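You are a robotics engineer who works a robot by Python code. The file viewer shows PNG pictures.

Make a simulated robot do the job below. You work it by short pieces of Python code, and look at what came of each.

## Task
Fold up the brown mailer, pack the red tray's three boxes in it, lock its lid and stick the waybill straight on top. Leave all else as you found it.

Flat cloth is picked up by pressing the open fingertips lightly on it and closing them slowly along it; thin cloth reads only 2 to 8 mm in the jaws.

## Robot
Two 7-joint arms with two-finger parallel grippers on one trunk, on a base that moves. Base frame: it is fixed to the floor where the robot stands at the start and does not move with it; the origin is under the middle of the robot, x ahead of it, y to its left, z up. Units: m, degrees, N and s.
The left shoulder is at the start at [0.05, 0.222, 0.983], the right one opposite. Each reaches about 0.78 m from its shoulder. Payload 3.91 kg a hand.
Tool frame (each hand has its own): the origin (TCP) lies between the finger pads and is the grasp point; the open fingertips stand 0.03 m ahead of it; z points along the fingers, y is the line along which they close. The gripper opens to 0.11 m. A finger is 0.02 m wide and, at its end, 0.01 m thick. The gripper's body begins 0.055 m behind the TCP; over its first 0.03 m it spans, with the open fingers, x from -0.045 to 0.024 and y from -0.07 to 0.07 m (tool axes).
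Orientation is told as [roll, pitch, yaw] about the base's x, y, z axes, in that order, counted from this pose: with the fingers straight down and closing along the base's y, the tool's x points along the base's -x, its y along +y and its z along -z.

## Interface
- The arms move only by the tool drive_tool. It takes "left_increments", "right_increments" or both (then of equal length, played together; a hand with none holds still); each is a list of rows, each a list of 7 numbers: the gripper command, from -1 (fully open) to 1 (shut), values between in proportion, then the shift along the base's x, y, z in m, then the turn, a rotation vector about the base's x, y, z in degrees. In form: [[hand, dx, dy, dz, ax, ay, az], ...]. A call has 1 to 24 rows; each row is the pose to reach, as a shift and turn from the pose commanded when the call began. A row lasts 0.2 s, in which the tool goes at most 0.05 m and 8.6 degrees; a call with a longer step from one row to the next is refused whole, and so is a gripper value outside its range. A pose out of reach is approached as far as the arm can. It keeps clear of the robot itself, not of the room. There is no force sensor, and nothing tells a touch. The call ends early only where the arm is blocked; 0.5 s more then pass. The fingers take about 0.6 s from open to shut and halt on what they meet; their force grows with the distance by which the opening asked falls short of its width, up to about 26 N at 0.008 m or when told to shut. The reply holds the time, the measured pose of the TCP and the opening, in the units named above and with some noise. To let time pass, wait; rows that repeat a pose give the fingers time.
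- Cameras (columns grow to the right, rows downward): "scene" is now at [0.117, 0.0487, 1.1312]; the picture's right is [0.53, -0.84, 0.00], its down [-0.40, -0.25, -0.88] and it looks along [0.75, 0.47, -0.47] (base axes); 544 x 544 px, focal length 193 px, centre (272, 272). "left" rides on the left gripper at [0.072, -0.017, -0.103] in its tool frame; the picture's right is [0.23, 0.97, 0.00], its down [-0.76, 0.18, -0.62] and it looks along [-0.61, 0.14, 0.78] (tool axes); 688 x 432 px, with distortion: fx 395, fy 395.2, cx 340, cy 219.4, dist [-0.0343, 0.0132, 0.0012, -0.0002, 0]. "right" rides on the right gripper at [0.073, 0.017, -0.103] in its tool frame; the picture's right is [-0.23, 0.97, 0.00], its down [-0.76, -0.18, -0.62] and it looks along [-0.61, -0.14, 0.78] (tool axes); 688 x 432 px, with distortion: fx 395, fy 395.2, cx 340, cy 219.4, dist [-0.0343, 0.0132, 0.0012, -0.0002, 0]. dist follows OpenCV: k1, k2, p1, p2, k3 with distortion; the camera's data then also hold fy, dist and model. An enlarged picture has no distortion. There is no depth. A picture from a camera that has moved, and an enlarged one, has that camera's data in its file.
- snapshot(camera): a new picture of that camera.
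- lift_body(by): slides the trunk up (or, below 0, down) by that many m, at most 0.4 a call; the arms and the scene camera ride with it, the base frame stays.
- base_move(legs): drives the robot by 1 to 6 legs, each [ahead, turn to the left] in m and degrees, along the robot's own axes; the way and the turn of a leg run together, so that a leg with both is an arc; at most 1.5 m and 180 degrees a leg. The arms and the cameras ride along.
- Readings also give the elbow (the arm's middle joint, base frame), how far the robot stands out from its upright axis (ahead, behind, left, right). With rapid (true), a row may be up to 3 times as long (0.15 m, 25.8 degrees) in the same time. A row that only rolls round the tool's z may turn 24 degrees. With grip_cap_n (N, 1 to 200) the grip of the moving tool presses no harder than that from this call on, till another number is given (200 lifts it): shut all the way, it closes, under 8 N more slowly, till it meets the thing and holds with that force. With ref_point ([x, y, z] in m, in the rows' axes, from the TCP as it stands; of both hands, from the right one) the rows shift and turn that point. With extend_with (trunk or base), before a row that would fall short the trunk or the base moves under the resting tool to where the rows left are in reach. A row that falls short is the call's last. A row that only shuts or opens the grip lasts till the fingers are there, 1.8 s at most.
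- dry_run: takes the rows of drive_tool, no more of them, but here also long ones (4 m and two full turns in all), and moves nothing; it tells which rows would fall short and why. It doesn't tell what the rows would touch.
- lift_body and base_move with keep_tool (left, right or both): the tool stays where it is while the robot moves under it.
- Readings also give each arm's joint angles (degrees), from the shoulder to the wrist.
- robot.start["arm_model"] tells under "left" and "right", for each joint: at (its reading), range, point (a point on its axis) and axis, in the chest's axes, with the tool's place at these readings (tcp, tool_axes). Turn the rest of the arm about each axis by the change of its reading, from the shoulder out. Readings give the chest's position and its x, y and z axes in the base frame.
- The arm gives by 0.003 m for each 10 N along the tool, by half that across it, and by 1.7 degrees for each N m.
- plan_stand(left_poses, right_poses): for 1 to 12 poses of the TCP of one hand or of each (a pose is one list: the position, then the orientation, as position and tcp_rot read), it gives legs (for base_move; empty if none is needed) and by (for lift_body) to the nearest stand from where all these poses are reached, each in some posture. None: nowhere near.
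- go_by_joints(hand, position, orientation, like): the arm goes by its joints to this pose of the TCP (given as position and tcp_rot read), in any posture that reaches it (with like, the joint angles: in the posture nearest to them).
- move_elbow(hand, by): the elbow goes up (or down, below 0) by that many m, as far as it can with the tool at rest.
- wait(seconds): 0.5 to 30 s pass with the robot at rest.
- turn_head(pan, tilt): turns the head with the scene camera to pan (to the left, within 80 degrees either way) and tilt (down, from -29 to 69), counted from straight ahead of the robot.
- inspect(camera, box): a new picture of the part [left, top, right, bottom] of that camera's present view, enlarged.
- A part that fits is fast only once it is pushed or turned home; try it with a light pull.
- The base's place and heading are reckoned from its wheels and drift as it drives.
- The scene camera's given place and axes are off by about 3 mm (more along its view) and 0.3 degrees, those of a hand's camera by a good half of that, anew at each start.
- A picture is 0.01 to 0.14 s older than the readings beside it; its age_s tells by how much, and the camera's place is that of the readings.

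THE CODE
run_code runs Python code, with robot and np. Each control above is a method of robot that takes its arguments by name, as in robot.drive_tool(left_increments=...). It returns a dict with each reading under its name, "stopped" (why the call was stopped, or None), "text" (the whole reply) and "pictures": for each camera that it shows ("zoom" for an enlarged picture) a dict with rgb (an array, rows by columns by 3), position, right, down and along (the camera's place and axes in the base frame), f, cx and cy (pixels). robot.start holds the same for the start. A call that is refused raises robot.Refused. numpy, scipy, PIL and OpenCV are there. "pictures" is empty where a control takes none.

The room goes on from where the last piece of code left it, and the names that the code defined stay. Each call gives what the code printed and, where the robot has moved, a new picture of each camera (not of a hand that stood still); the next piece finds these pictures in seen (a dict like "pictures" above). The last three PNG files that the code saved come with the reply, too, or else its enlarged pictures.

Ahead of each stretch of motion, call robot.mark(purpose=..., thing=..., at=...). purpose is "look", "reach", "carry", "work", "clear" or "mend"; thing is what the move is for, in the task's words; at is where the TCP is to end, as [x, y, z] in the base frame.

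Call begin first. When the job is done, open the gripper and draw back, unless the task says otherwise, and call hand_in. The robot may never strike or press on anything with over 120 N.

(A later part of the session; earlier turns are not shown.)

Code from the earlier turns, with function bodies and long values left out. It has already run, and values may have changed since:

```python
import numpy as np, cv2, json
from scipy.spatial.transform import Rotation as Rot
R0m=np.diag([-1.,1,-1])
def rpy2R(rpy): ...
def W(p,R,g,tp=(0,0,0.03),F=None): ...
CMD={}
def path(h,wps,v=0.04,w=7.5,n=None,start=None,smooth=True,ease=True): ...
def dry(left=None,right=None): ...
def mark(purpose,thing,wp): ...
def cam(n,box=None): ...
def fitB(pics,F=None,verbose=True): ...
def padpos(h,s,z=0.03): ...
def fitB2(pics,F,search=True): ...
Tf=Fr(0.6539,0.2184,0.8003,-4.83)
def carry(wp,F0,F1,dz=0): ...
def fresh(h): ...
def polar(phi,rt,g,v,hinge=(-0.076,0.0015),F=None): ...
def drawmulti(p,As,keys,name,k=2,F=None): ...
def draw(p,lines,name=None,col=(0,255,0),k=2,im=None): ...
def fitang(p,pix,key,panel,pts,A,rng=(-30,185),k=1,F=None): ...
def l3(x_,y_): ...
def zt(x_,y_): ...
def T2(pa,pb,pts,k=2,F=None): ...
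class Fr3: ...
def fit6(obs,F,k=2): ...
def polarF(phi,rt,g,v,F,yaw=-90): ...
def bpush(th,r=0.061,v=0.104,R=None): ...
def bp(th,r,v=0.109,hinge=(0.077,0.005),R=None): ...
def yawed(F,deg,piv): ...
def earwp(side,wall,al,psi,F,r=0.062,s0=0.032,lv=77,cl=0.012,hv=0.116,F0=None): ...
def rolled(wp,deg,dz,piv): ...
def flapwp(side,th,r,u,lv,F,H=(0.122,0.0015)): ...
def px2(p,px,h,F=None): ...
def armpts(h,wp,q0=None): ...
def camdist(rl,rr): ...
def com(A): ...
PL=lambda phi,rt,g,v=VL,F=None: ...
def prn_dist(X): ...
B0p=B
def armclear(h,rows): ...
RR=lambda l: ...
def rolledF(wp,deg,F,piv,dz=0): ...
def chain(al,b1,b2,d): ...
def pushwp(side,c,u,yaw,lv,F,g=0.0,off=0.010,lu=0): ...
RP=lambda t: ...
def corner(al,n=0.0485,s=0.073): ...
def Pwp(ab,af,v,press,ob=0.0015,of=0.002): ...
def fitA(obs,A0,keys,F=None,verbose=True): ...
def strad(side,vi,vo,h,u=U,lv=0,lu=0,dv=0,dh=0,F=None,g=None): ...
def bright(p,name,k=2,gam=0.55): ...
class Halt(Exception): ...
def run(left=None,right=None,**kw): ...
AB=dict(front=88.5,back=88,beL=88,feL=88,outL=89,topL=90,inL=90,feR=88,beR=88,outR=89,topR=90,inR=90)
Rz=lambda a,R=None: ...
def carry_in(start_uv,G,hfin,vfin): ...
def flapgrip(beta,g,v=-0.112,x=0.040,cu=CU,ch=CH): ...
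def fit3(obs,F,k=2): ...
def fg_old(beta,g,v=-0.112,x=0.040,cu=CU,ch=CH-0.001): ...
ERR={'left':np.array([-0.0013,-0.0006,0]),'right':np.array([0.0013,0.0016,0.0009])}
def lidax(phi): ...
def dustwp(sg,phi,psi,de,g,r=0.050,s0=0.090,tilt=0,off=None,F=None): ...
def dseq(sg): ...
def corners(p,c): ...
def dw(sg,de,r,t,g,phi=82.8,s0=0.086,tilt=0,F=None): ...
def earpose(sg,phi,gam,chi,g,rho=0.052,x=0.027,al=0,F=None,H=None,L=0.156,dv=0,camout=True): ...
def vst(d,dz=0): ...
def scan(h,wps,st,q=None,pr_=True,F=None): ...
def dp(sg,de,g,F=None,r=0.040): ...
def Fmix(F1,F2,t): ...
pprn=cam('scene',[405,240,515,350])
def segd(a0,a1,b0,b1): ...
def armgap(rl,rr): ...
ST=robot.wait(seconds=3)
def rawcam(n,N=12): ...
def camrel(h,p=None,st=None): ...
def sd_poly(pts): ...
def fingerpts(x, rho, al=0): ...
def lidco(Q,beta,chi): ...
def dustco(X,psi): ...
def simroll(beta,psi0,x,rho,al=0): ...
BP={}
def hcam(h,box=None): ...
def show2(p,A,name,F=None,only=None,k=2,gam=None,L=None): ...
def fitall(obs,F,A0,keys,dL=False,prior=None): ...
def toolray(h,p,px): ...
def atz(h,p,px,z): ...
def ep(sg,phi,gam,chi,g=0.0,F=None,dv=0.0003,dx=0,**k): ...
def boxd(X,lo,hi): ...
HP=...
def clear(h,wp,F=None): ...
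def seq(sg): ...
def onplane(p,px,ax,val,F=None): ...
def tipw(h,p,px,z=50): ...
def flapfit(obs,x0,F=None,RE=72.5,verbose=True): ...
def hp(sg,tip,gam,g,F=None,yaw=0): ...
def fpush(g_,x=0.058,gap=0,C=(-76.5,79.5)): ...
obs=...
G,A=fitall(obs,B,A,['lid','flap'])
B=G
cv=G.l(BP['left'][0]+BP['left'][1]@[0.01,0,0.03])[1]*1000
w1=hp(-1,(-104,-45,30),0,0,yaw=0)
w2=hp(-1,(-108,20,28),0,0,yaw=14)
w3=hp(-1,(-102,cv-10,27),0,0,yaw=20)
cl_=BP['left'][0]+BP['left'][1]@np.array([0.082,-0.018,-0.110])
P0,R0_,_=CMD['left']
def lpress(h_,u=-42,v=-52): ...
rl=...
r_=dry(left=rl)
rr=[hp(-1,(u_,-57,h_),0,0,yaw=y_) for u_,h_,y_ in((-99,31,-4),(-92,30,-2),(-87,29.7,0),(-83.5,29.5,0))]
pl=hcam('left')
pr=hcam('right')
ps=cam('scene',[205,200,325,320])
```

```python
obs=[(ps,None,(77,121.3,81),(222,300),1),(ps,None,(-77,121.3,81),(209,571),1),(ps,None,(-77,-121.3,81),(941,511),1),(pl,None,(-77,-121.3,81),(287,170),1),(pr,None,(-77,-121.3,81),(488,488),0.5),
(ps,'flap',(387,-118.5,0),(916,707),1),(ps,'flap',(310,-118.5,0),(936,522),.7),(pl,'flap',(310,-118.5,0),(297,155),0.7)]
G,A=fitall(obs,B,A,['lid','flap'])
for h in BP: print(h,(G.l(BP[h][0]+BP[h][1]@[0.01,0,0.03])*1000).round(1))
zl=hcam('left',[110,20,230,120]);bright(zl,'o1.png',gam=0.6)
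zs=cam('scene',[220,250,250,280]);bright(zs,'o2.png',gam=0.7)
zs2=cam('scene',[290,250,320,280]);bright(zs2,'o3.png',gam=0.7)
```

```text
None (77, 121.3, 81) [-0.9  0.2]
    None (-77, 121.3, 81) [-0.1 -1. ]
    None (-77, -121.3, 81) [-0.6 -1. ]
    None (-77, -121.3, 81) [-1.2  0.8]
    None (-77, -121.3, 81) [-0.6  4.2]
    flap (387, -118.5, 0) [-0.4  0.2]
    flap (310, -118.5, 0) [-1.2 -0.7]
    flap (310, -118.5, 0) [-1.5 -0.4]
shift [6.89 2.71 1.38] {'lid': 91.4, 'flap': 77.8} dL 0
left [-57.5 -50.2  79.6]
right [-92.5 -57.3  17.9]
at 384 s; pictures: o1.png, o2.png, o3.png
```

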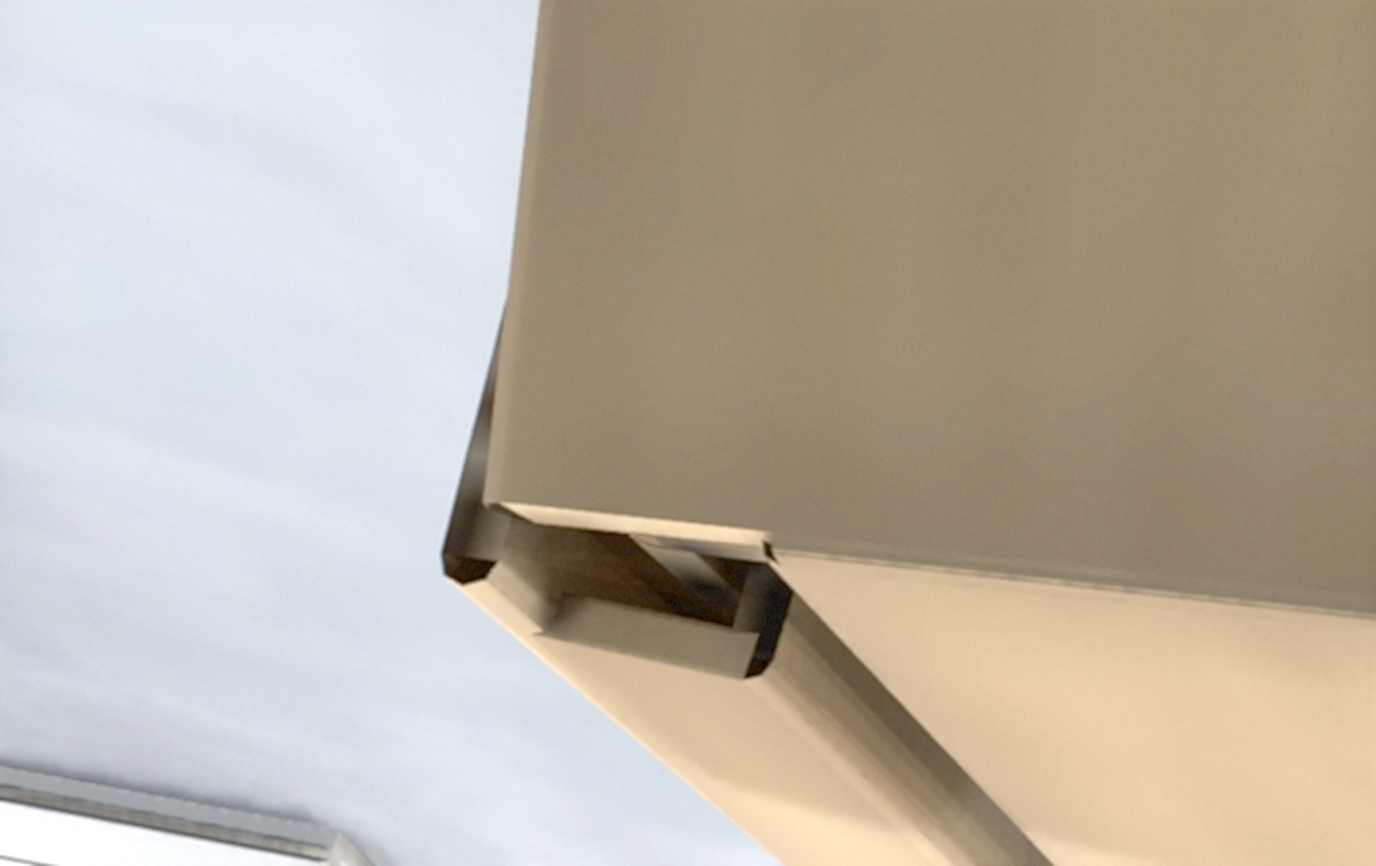

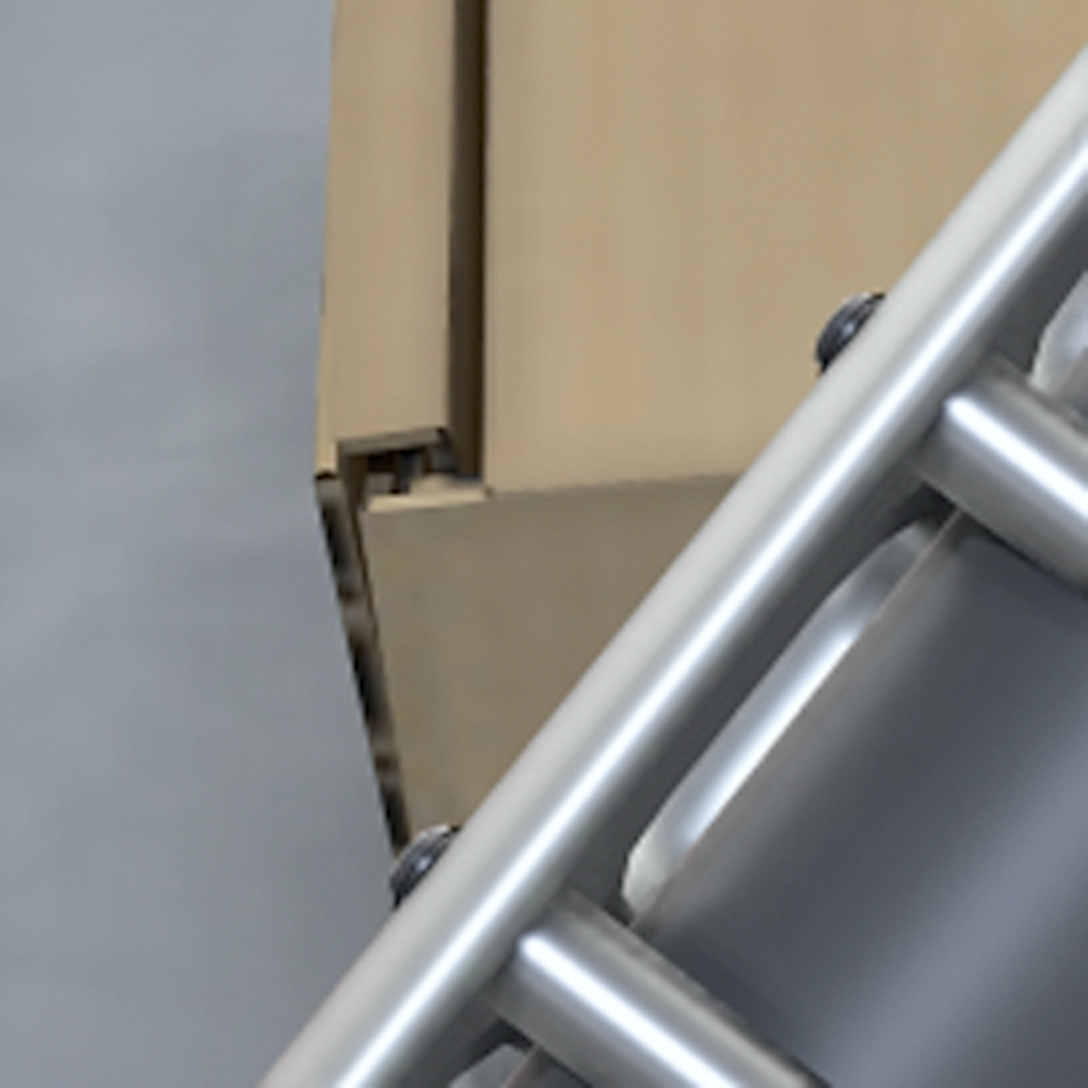

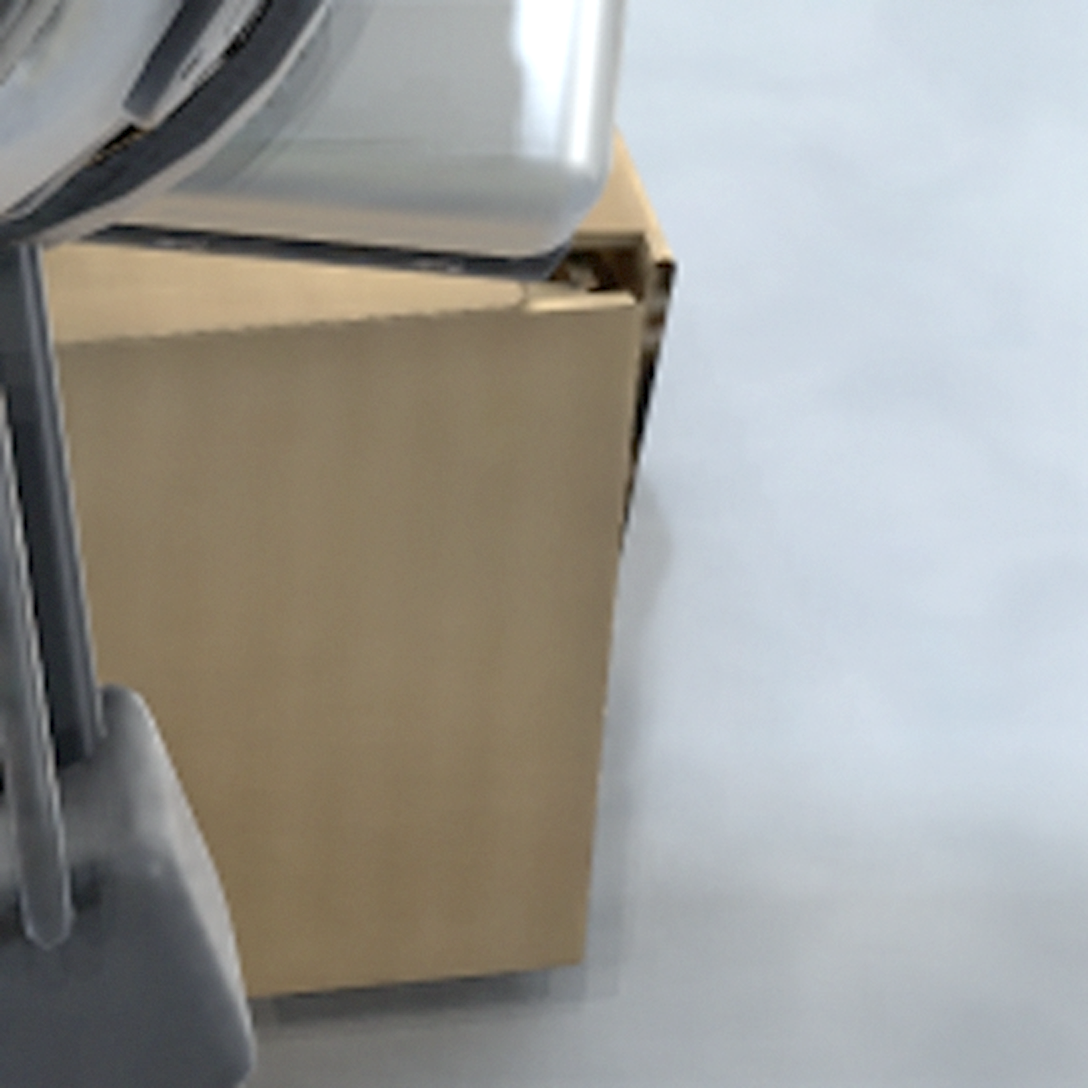

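```python
B=G
P0,R0_,_=CMD['left'];rl=[(P0+np.array([0,0,-0.0025]),R0_,0.0)]
ERR['right']=np.array([-0.0003,0.0004,-0.0003])
rr=[CMD['right']]+[hp(-1,(u_,-55.5,28.5),0,0) for u_ in(-87,-82,-78.5)]
print(clear('right',rr[-1]))
mark('work','front flap of the mailer',rr[-1])
run(left=rl,right=rr)
pl=hcam('left');pr=hcam('right');ps=cam('scene',[205,200,325,320])
for h in BP: print(h,((BP[h][0]-CMD[h][0])@B.R*1000).round(1),(B.l(BP[h][0]+BP[h][1]@[0.01,0,0.03])*1000).round(1))
A.update(flap=89)
zl=hcam('left',[110,20,230,120])
show2(ps,A,'o1.png',gam=0.9,only=['flap','outL','outR']);bright(zl,'o2.png',gam=0.6);zs2=cam('scene',[290,250,320,280]);bright(zs2,'o3.png',gam=0.7)
```

```text
[117, 48, 82, 10, 104]
left tip(box mm) [-49.4 -53.1  85.7] err(box mm) [-0.8 -0.6  4.1] rot err [-0.2 -1.3  0.9] gap 0.0 q [39.3, -12.4, -35.5, 79.4, -8.5, -80.9, 31.2]
right tip(box mm) [-79.5 -57.1  27.8] err(box mm) [-1.3 -1.1 -0.6] rot err [-0.1  0.8 -0.2] gap 0.0001 q [13.3, 12.5, -45.3, 86.7, -73.9, -35.5, 93.1]
left [-0.7  0.4  4.9] [-56.3 -50.2  79.6]
right [-1.5 -0.3 -1.2] [-79.8 -56.3  17.2]
at 386 s; pictures: scene, right, o1.png, o2.png, o3.png
```

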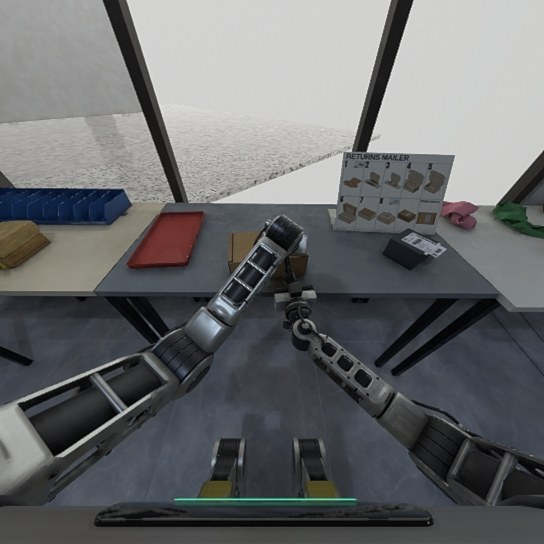

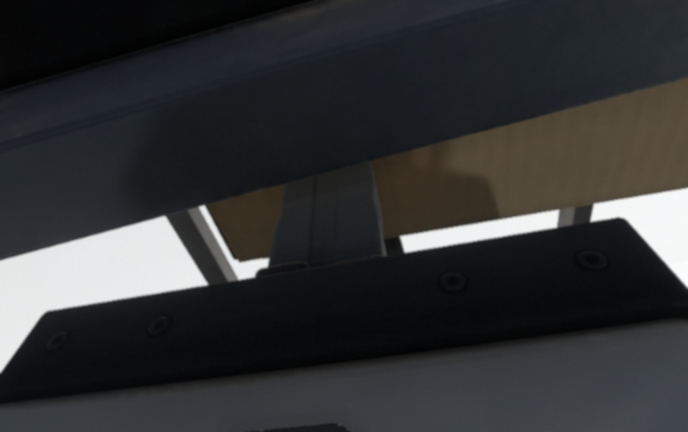

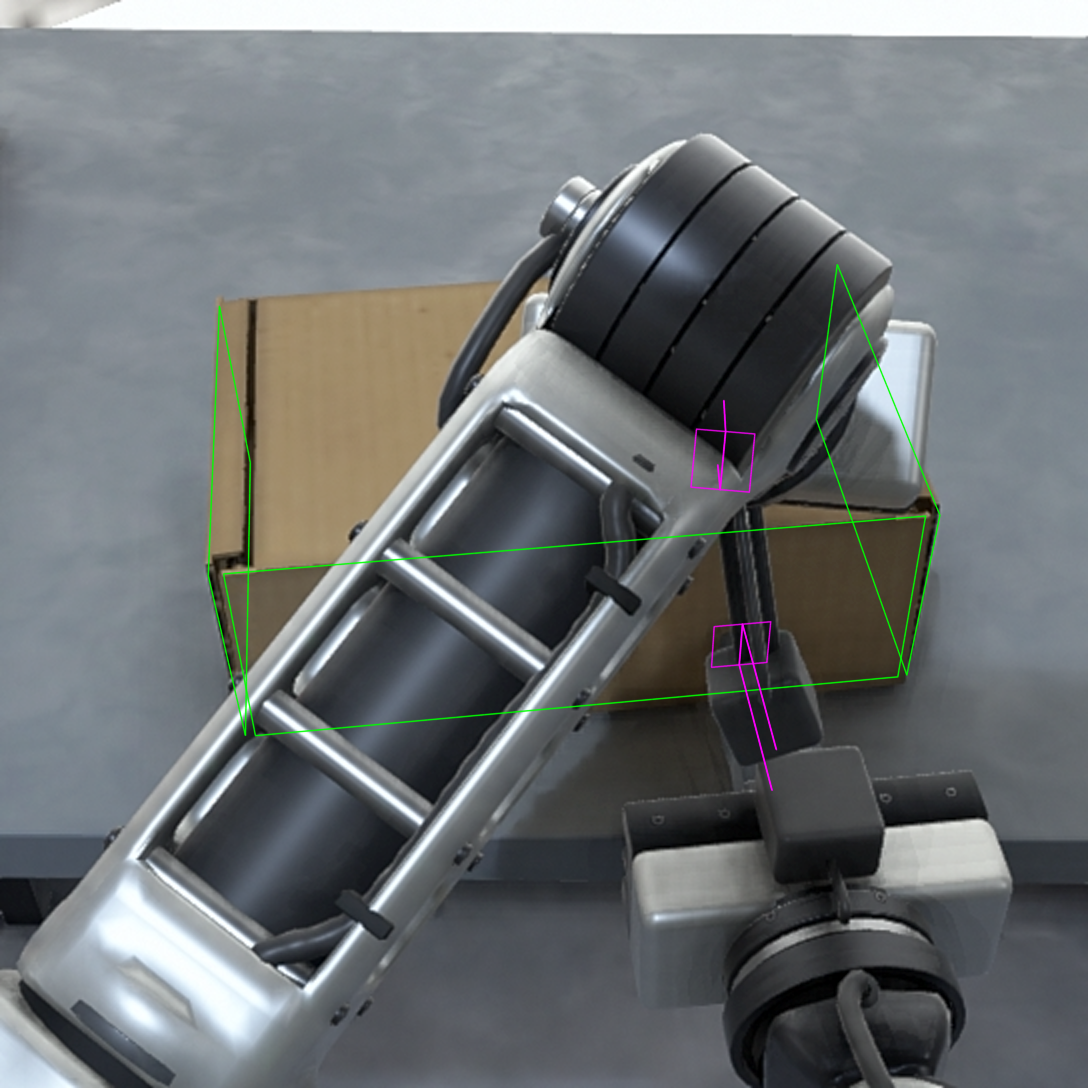

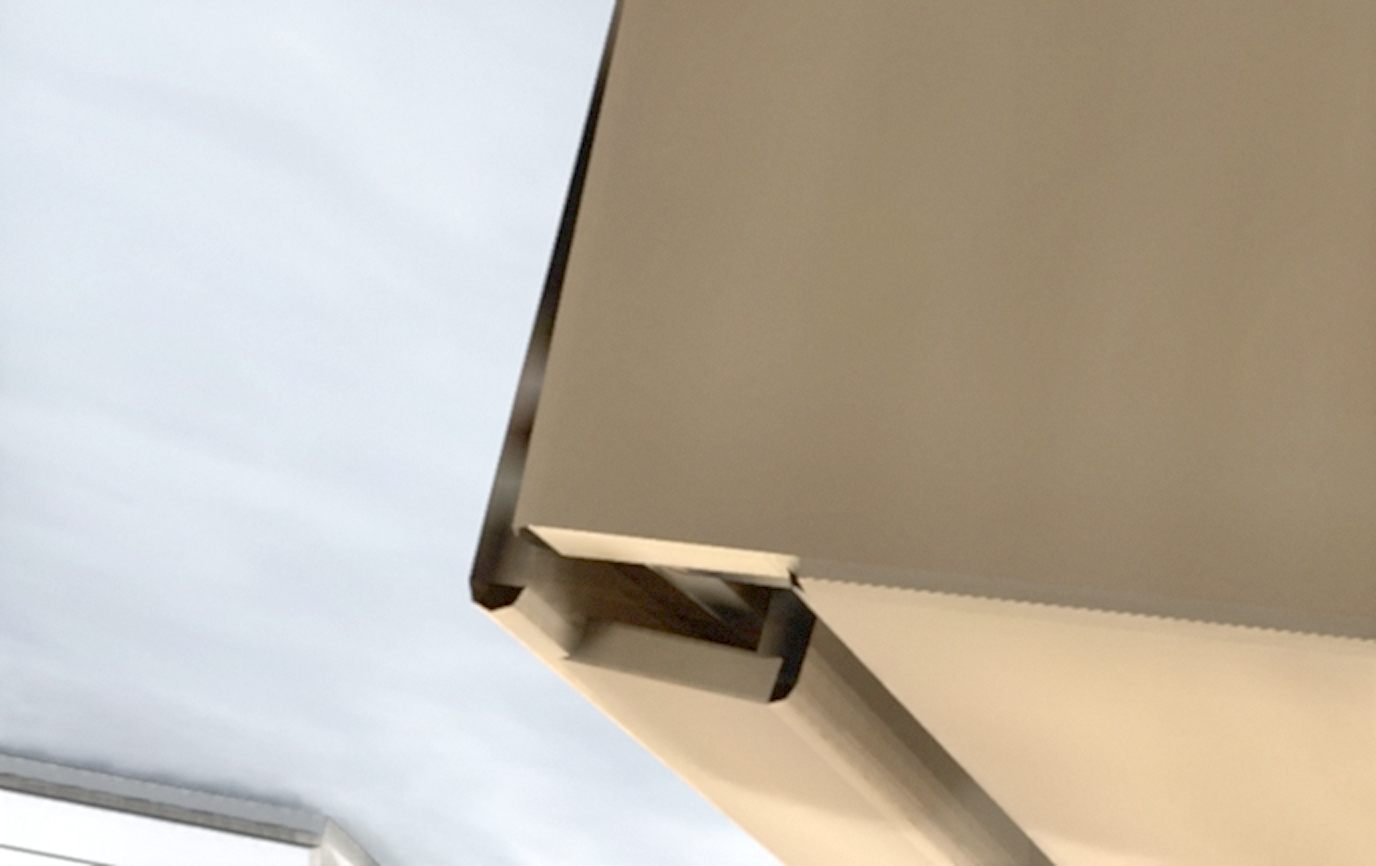

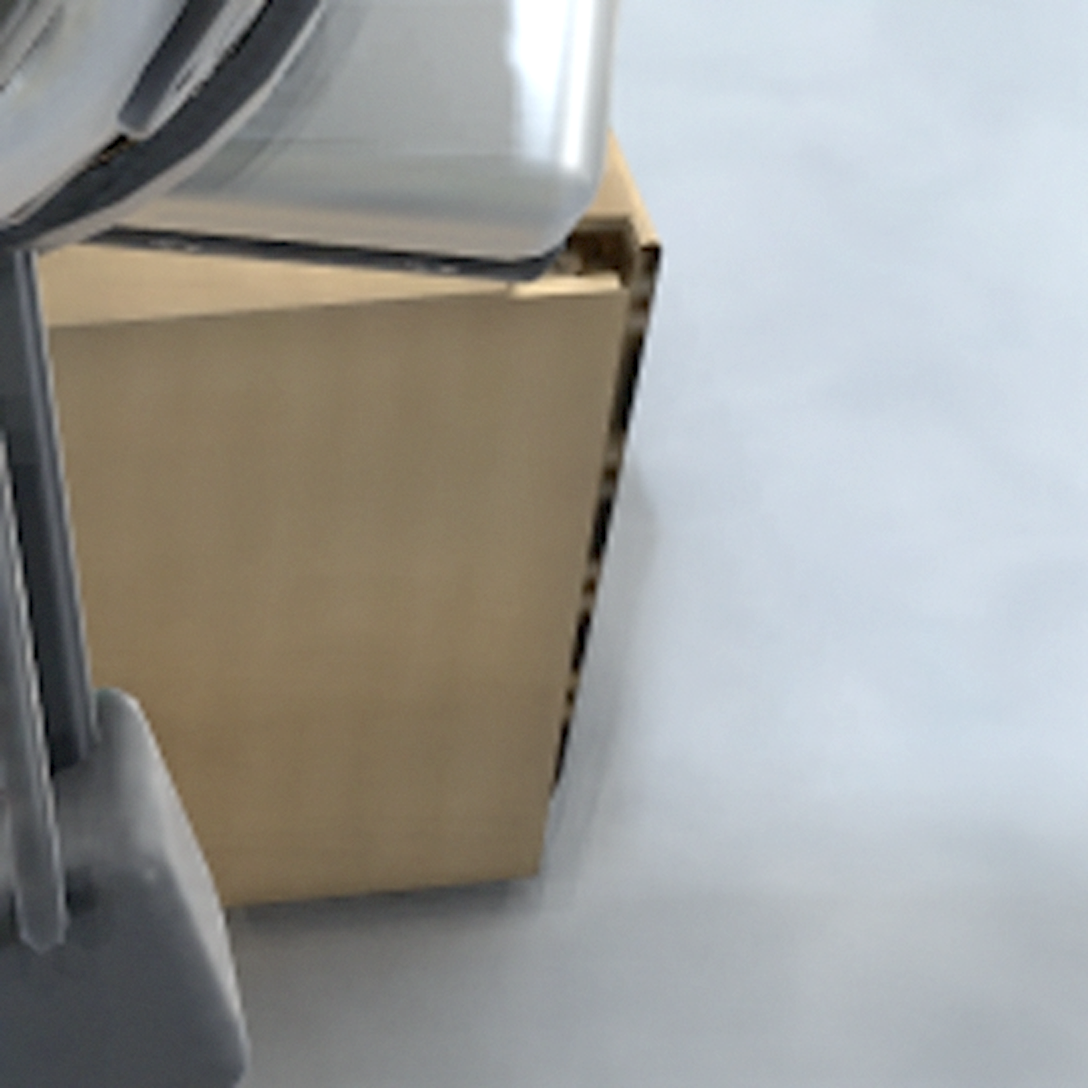

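```python
rr=[hp(-1,(u_,-55.5,29.5),0,0) for u_ in(-75,-72,-72)]
mark('work','front flap of the mailer',rr[-1])
run(right=rr)
pl=hcam('left');pr=hcam('right');ps=cam('scene',[205,200,325,320])
for h in BP: print(h,((BP[h][0]-CMD[h][0])@B.R*1000).round(1),(B.l(BP[h][0]+BP[h][1]@[0.01,0,0.03])*1000).round(1))
zl=hcam('left',[110,20,230,120])
show2(ps,A,'o1.png',gam=0.9,only=['flap','outL','outR']);bright(zl,'o2.png',gam=0.6);zs2=cam('scene',[290,250,320,280]);bright(zs2,'o3.png',gam=0.7)
```

```text
left tip(box mm) [-49.1 -53.1  85.7] err(box mm) [-0.6 -0.5  4.1] rot err [-0.3 -1.5  0.7] gap 0.0 q [39.3, -12.4, -35.5, 79.4, -8.6, -80.8, 31.2]
right tip(box mm) [-73.8 -56.6  27.6] err(box mm) [-2.1 -0.7 -1.8] rot err [ 0.   0.7 -0. ] gap 0.0001 q [14.2, 12.1, -45.1, 85.7, -73.6, -35.0, 93.1]
left [-0.3  0.5  5.1] [-55.9 -50.2  79.9]
right [-1.9 -0.1 -1. ] [-73.8 -56.   18.4]
at 386 s; pictures: scene, right, o1.png, o2.png, o3.png
```

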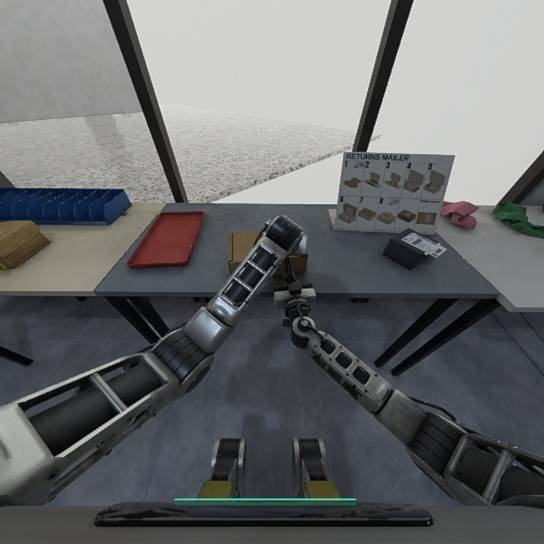

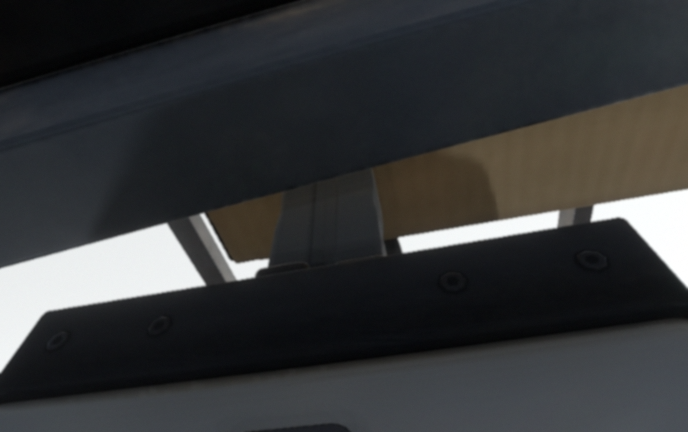

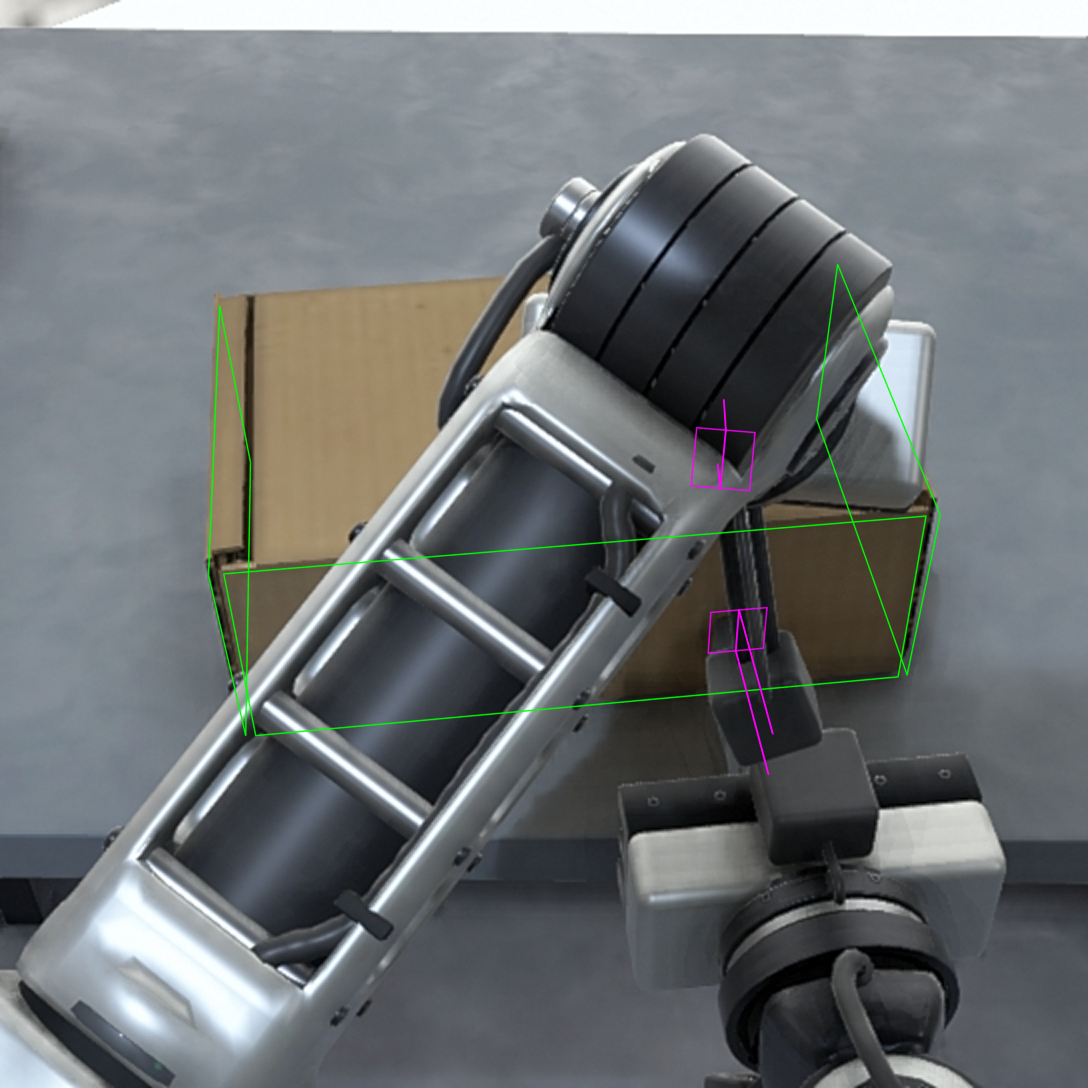

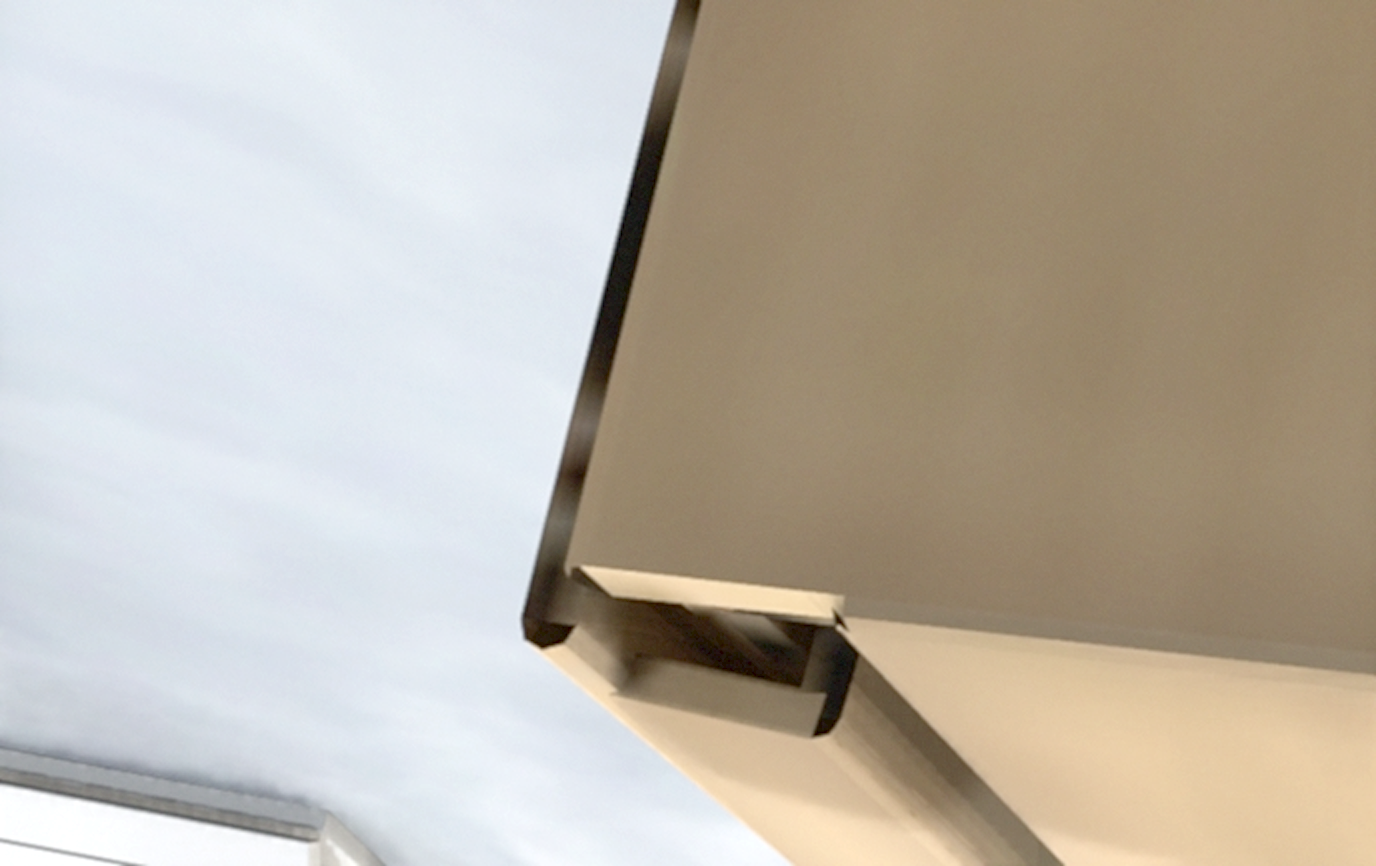

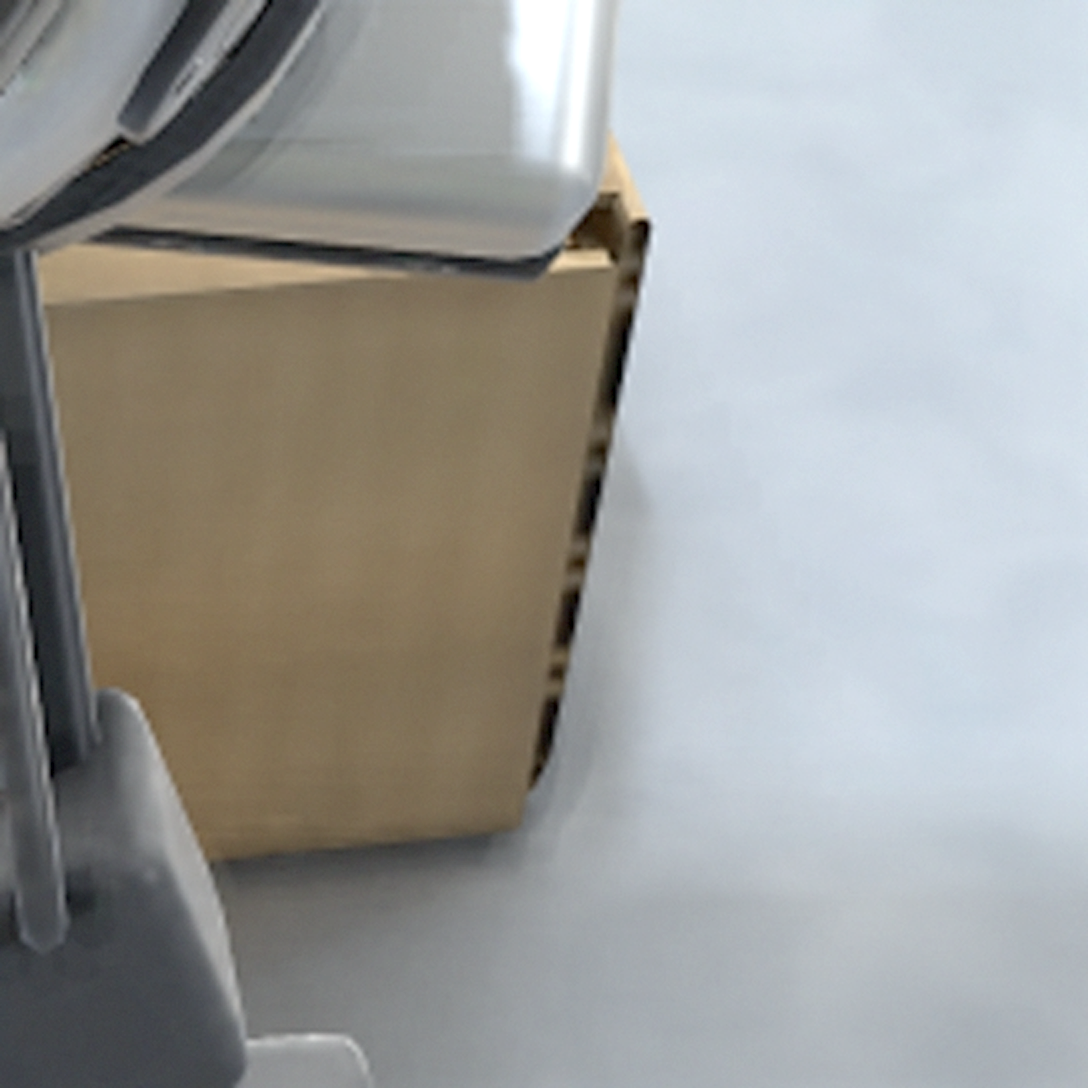

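```python
pprn2=cam('scene',[378,215,458,295]);bright(pprn2,'o1.png',gam=0.9)
print((Tf.l(B0p.o)*1000).round(1),(Tf.l(B.o)*1000).round(1),np.degrees(np.arctan2(*(Tf.R.T@B.R)[[1,0],0])))
print(Tf.l(np.array(ST['chest position']))*1000)
```

```text
[-64.3 -10.3   0. ] [-40.7  29.9   0. ] 7.849180543734175
[-676.0241   14.5306  342.9   ]
at 386 s; pictures: o1.png
```

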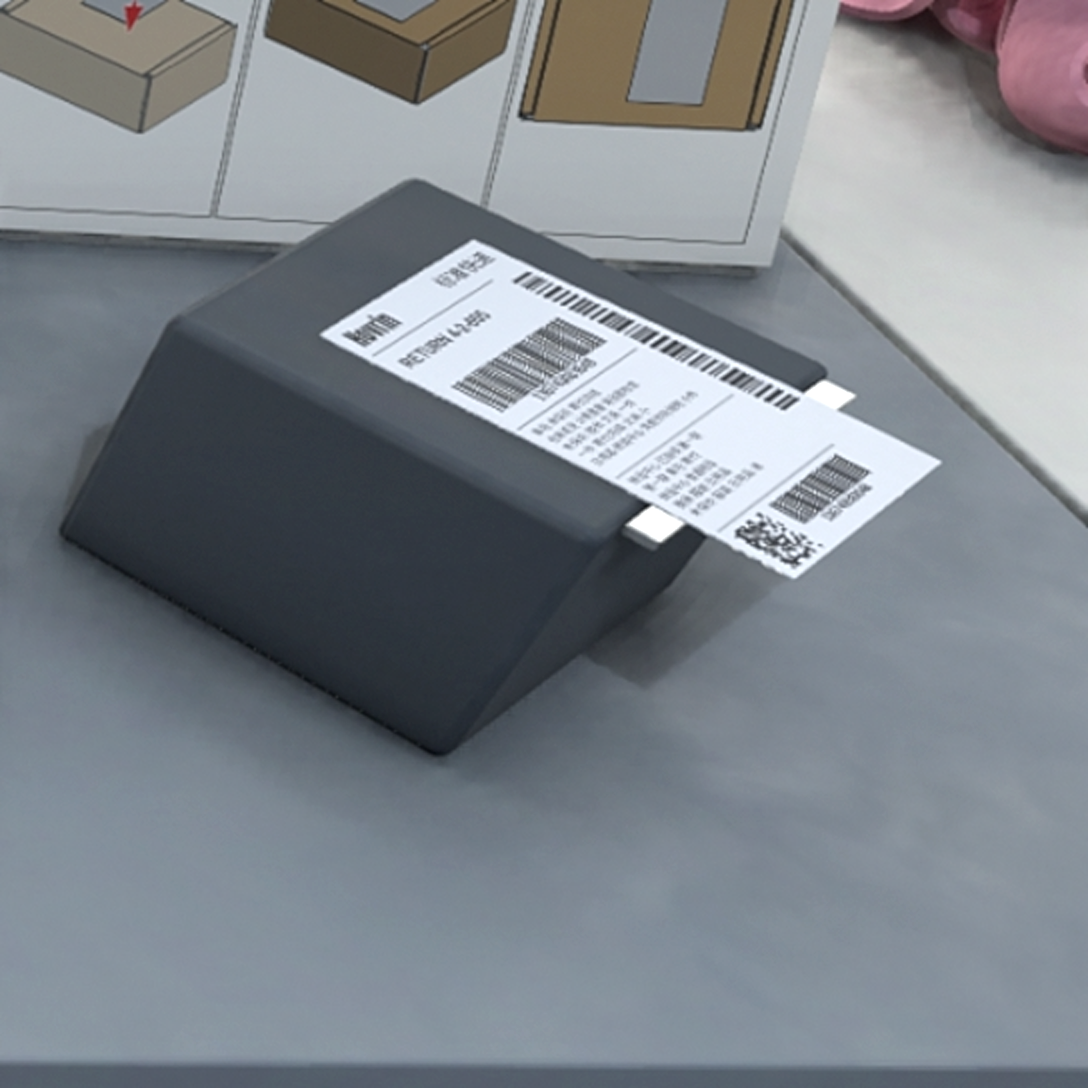

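```python
LB=T2(pprn,pprn2,{'hl':((340,458),(321,335)),'hr':((462,342),(472,239)),'fr':((960,607),(942,461)),'fl':((853,758),(793,578)),'lipL':((712,709),(657,543)),'lipR':((857,526),(855,396)),'botN':((457,853),(442,755)),'botF':((65,595),(60,534))},F=Tf)
fe=(LB['fr']+LB['fl'])/2;he=(LB['hr']+LB['hl'])/2;ax=he-fe
print('len',np.linalg.norm(ax),'wid',np.linalg.norm(LB['fr']-LB['fl']),np.linalg.norm(LB['hr']-LB['hl']),'yaw',np.degrees(np.arctan2(ax[1],ax[0])))
LY=np.degrees(np.arctan2(ax[1],ax[0]));Lf=Fr3(Tf.w([fe[0],fe[1],0]),Tf.R@Rot.from_euler('z',LY,degrees=True).as_matrix())
print({k:(Lf.l(Tf.w(v))*1000).round(1).tolist() for k,v in LB.items()})
def lp(tip,pitch,g,F,yaw=0,roll=0):
    """right hand, closing vertically, camera to its right, pitched down by pitch; tip centre in mm"""
    a=np.radians(pitch);z=np.array([np.cos(a),0,-np.sin(a)]);x=np.array([0,-1.,0])
    R=F.R@Rot.from_euler('z',yaw,degrees=True).as_matrix()@Rot.from_rotvec(z*np.radians(roll)).as_matrix()@np.stack([x,np.cross(z,x),z],1)
    return W(np.array(tip)/1000-F.R.T@Tf.R@ERR['right'],R,g,F=F)
def vst2(d,turn,dz=0):
    st=dict(ST);C=np.array(ST['chest axes']).T;c=np.array(ST['chest position']);t=np.radians(turn)
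    dl=np.array([d*np.sinc(t/np.pi),d*(1-np.cos(t))/t if abs(t)>1e-6 else 0,0])
    st['chest position']=(c+C@dl+[0,0,dz]).tolist();st['chest axes']=(C@Rot.from_euler('z',t).as_matrix()).T.tolist();return st
for d,turn,dz in((0.16,-14,0),(0.16,-14,-0.08),(0.14,-22,0),(0.2,-20,0),(0.2,-10,0)):
    st=vst2(d,turn,dz);print(d,turn,dz,(Tf.l(np.array(st['chest position']))*1000).round(0))
    scan('right',[('pre',lp((-50,0,82),4,0.03,Lf)),('pick',lp((17,0,75),4,0,Lf)),('lift',lp((0,0,130),4,0,Lf)),('',lp((-100,-250,150),4,0,B)),('over',lp((-42,-20,115),8,0,B)),('place',lp((-42,-20,95),8,0,B)),('out',lp((-100,-20,100),8,0,B))],st,q=np.array([40,30,-30,80,0,-20,-70.]),F=Tf)
    scan('left',[('press',hp(1,(25,-20,85),-60,0,yaw=-50))],st,F=Tf)
```

```text
hl [  -2.2 -434.2   75.4] 0.1
hr [  41.  -494.4   76.2] 0.2
fr [ -49.2 -562.8   73.9] 0.3
fl [ -93.9 -499.8   74.4] 0.2
lipL [ -79.7 -477.7   73. ] 0.5
lipR [ -22.8 -558.3   73.4] 0.2
botN [ -78.1 -464.9    1.7] 0.2
botF [   5.1 -400.7    3.9] 0.1
len 0.11296186079023045 wid 0.07721374788754642 0.07408536654738433 yaw 36.40127632449128
{'hl': [113.4, 37.0, 75.4], 'hr': [112.5, -37.0, 76.2], 'fr': [-0.7, -38.6, 73.9], 'fl': [0.7, 38.6, 74.4], 'lipL': [25.2, 48.0, 73.0], 'lipR': [23.2, -50.7, 73.4], 'botN': [34.1, 57.3, 1.7], 'botF': [139.2, 59.6, 3.9]}
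0.16 -14 0 [-518.   -4.  343.]
   pre [  25.   32.   35.   53.   90.  -90. -171.] 7 10 [[-445, -424, 128], [-298, -672, 118]]
   pick [  28.   28.   27.   53.   90.  -83. -171.] 6 10 [[-424, -410, 124], [-243, -635, 112]]
   lift [  32.   30.   31.   55.   90.  -90. -171.] 2 3 [[-416, -420, 137], [-251, -657, 151]]
   over [-20. -22. -39. 111. -40. -24. -81.] 0 0 [[-569, -94, 83], [-295, -26, 146]]
   place [-21. -22. -38. 108. -41. -20. -79.] 0 0 [[-573, -93, 84], [-295, -26, 126]]
   out [-33. -18. -41. 118. -44. -18. -79.] 0 0 [[-632, -100, 99], [-353, -34, 131]]
   press [  26.   15.  -17.  115.   28. -103.    1.] 0 0 [[-261, 235, 91], [-94, 88, 275]]
0.16 -14 -0.08 [-518.   -4.  263.]
   pre [  33.   34.   37.   53.   90.  -99. -171.] 0 0 [[-423, -438, 71], [-288, -691, 98]]
   pick [  36.   28.   33.   55.   87.  -93. -171.] 0 0 [[-397, -415, 63], [-234, -652, 91]]
   lift [  37.   30.   33.   62.   88.  -95. -162.] 0 0 [[-398, -426, 73], [-248, -662, 146]]
   over [-11. -22. -47. 120. -40. -44. -81.] 0 0 [[-529, -101, -5], [-295, -26, 146]]
   place [-13. -20. -46. 118. -41. -40. -79.] 0 0 [[-538, -107, -7], [-295, -26, 126]]
   out [-23. -15. -52. 128. -46. -40. -78.] 0 0 [[-594, -118, -3], [-353, -34, 131]]
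   press [  39.   17.  -18.  117.   36. -114.    9.] 0 0 [[-208, 232, 52], [-94, 88, 275]]
0.14 -22 0 [-539.  -11.  343.]
   pre [ 58.  36. -58.   8. -19.  87. -23.] 1 1 [[-431, -466, 219], [-290, -688, 99]]
   pick [ 60.  29. -59.   8. -20.  80. -24.] 1 2 [[-404, -445, 216], [-238, -647, 93]]
   lift [ 57.  43. -58.  34. -19.  71. -15.] 0 0 [[-463, -487, 227], [-248, -662, 146]]
   over [ 22.  -2. -72. 101. -44. -54. -30.] 0 0 [[-457, -252, 69], [-295, -26, 146]]
   place [ 20.  -1. -72.  99. -47. -52. -27.] 0 0 [[-463, -253, 67], [-295, -26, 126]]
   out [ 15.   4. -76. 110. -50. -57. -29.] 0 0 [[-502, -269, 56], [-353, -34, 131]]
   press [  21.   20.   -6.  118.   30. -104.   -1.] 0 0 [[-265, 226, 87], [-94, 88, 275]]
0.2 -20 0 [-480.  -19.  343.]
   pre [  25.   28.   32.   57.   90.  -93. -171.] 5 8 [[-438, -427, 117], [-295, -678, 114]]
   pick [  27.   24.   23.   58.   90.  -85. -171.] 4 8 [[-419, -413, 113], [-241, -640, 108]]
   lift [  31.   25.   28.   60.   90.  -93. -171.] 0 1 [[-409, -422, 124], [-249, -661, 147]]
   over [-28. -22. -47. 111. -43. -21. -83.] 0 0 [[-572, -89, 97], [-295, -26, 146]]
   place [-29. -22. -44. 108. -44. -17. -81.] 0 0 [[-575, -89, 98], [-295, -26, 126]]
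   out [-40. -16. -47. 118. -47. -14. -82.] 0 0 [[-634, -95, 118], [-353, -34, 131]]
   press [  14.   19.   -8.  130.   29. -107.    4.] 0 0 [[-243, 233, 75], [-94, 88, 275]]
0.2 -10 0 [-477.   -2.  343.]
   pre [  17.   33.   49.   58.   90.  -98. -171.] 5 8 [[-413, -414, 115], [-295, -677, 113]]
   pick [  19.   29.   41.   61.   90.  -91. -171.] 4 7 [[-395, -397, 107], [-240, -641, 106]]
   lift [  23.   30.   45.   62.   90.  -99. -171.] 0 0 [[-384, -408, 119], [-248, -662, 146]]
   over [-32. -22. -39. 119. -42. -19. -85.] 0 0 [[-575, -86, 106], [-295, -26, 146]]
   place [-33. -22. -37. 116. -43. -15. -83.] 0 0 [[-577, -86, 107], [-295, -26, 126]]
   out [-47. -19. -40. 124. -46.  -9. -83.] 0 0 [[-635, -91, 141], [-353, -34, 131]]
   press [  24.   13.  -23.  120.   26. -105.    5.] 0 0 [[-245, 243, 85], [-94, 88, 275]]
at 386 s; pictures: none, as the robot has not moved
```

```python
def R2rpy(R): return Rot.from_matrix(R@R0m.T).as_euler('xyz',degrees=True)
print(np.abs(rpy2R(R2rpy(CMD['left'][1]))-CMD['left'][1]).max())
pp=lambda w:[float(a) for a in np.r_[w[0],R2rpy(w[1])]]
RP=[lp((-50,0,82),4,0.03,Lf),lp((17,0,75),4,0,Lf),lp((-42,-20,95),8,0,B),lp((-100,-20,100),8,0,B)];LP=[hp(1,(25,-20,85),-50,0,yaw=-50)]
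try:
    r_=robot.plan_stand(left_poses=[pp(w) for w in LP],right_poses=[pp(w) for w in RP]);print(r_['text'])
except Exception as e: print(e)
def legs2st(legs,dz=0):
    st=dict(ST);C=np.array(ST['chest axes']).T;c=np.array(ST['chest position'])
    for d,turn in legs:
        t=np.radians(turn);c=c+C@np.array([d*np.sinc(t/np.pi),d*(1-np.cos(t))/t if abs(t)>1e-6 else 0,0]);C=C@Rot.from_euler('z',t).as_matrix()
    st['chest position']=(c+[0,0,dz]).tolist();st['chest axes']=C.T.tolist();return st
LEGS=[[0.05,-56],[0.10,0],[0.05,56]]
st=legs2st(LEGS);print((Tf.l(np.array(st['chest position']))*1000).round(0))
scan('right',[('pre',lp((-50,0,82),4,0.03,Lf)),('pick',lp((17,0,75),4,0,Lf)),('lift',lp((0,0,130),4,0,Lf)),('mid',lp((-100,-300,150),4,0,B,yaw=12)),('over',lp((-42,-20,115),8,0,B)),('place',lp((-42,-20,95),8,0,B)),('out',lp((-110,-20,100),8,0,B))],st,q=np.array([40,40,-50,70,-20,40,-20.]),F=Tf)
for y_ in(-30,-60,-90): scan('left',[('press%d'%y_,hp(1,(25,-20,85),-50,0,yaw=y_))],st,F=Tf)
```

```text
3.3306690738754696e-16
legs: [[0.0, -26.6], [0.1677, 0.0], [0.0, 26.6]]
by: -0.2
[-535. -113.  343.]
   pre [ 16.  88. -67.  80.  40.  62. -57.] 0 0 [[-466, -631, 317], [-288, -692, 98]]
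   pick [ 23.  80. -64.  79.  34.  51. -54.] 0 0 [[-447, -625, 283], [-234, -652, 91]]
   lift [ 24.  90. -64.  88.  37.  50. -51.] 0 0 [[-467, -632, 331], [-248, -662, 146]]
   mid [  39.   71.  -83.  137.  130.   51. -163.] 0 0 [[-409, -610, 255], [-305, -356, 166]]
   over [  61.   -2. -105.   99.  158.   98. -171.] 0 0 [[-227, -302, 195], [-295, -26, 146]]
   place [  59.   -3. -107.   96.  157.   97. -169.] 0 0 [[-232, -301, 186], [-295, -26, 126]]
   out [  56.   -4. -111.  105.  153.  109. -171.] 0 0 [[-242, -294, 172], [-362, -35, 131]]
   press-30 [ 24.  15. -20. 113.  22. -89.   6.] 0 0 [[-351, 179, 86], [-143, 68, 253]]
   press-60 [ 28.  17. -12. 103.  46. -91. -27.] 0 0 [[-334, 193, 100], [-99, 126, 253]]
   press-90 [  38.   13.   -7.   83.   57. -105.  -61.] 0 0 [[-291, 174, 127], [-32, 154, 253]]
at 386 s; pictures: scene
```

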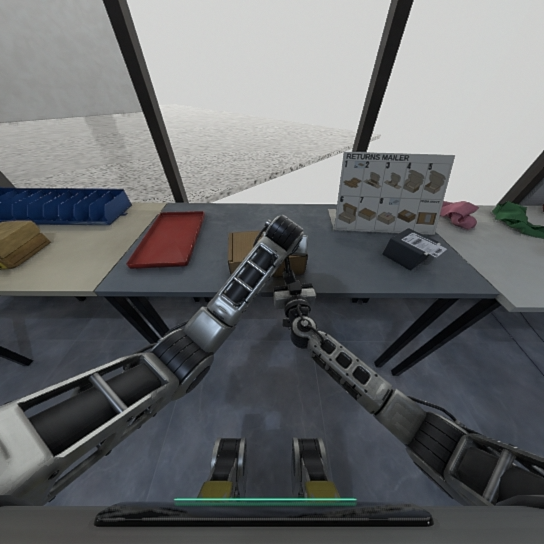

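```python
Pl0,Rl0,_=CMD['left']
rr=path('right',[hp(-1,(-92,-56,31),0,0),hp(-1,(-150,-75,50),-2,0.01)],v=0.025)
rl=[CMD['left']]*1+path('left',[(Pl0+[0,0,0.016],Rl0,0.0),hp(1,(-75,-10,135),-48,0,yaw=-22)],v=0.025)
print(len(rl),len(rr));armgap(rl,rr)
mark('clear','mailer',rr[-1])
run(left=rl,right=rr)
pl=hcam('left');pr=hcam('right');ps=cam('scene',[205,200,325,320])
bright(ps,'o1.png',gam=0.9);bright(pl,'o2.png',gam=0.7);bright(pr,'o3.png',gam=0.6)
```

```text
5 4
[140, 164, 181, 196, 204] [ 38.  -6. -32.  96.   1. -92.  20.] [  3.  22. -45. 107. -66. -40.  83.]
left tip(box mm) [-74.3  -8.2 138. ] err(box mm) [-0.6  0.9  3.3] rot err [-0.3 -0.7  0.5] gap 0.0 q [37.9, -6.6, -31.4, 97.4, 0.6, -92.5, 20.5]
right tip(box mm) [-149.1  -76.    51.2] err(box mm) [ 0.6 -0.7  1.1] rot err [0.2 0.3 0.2] gap 0.01 q [3.2, 21.8, -44.9, 107.0, -64.9, -40.1, 82.3]
at 388 s; pictures: scene, right, left, o1.png, o2.png, o3.png
```

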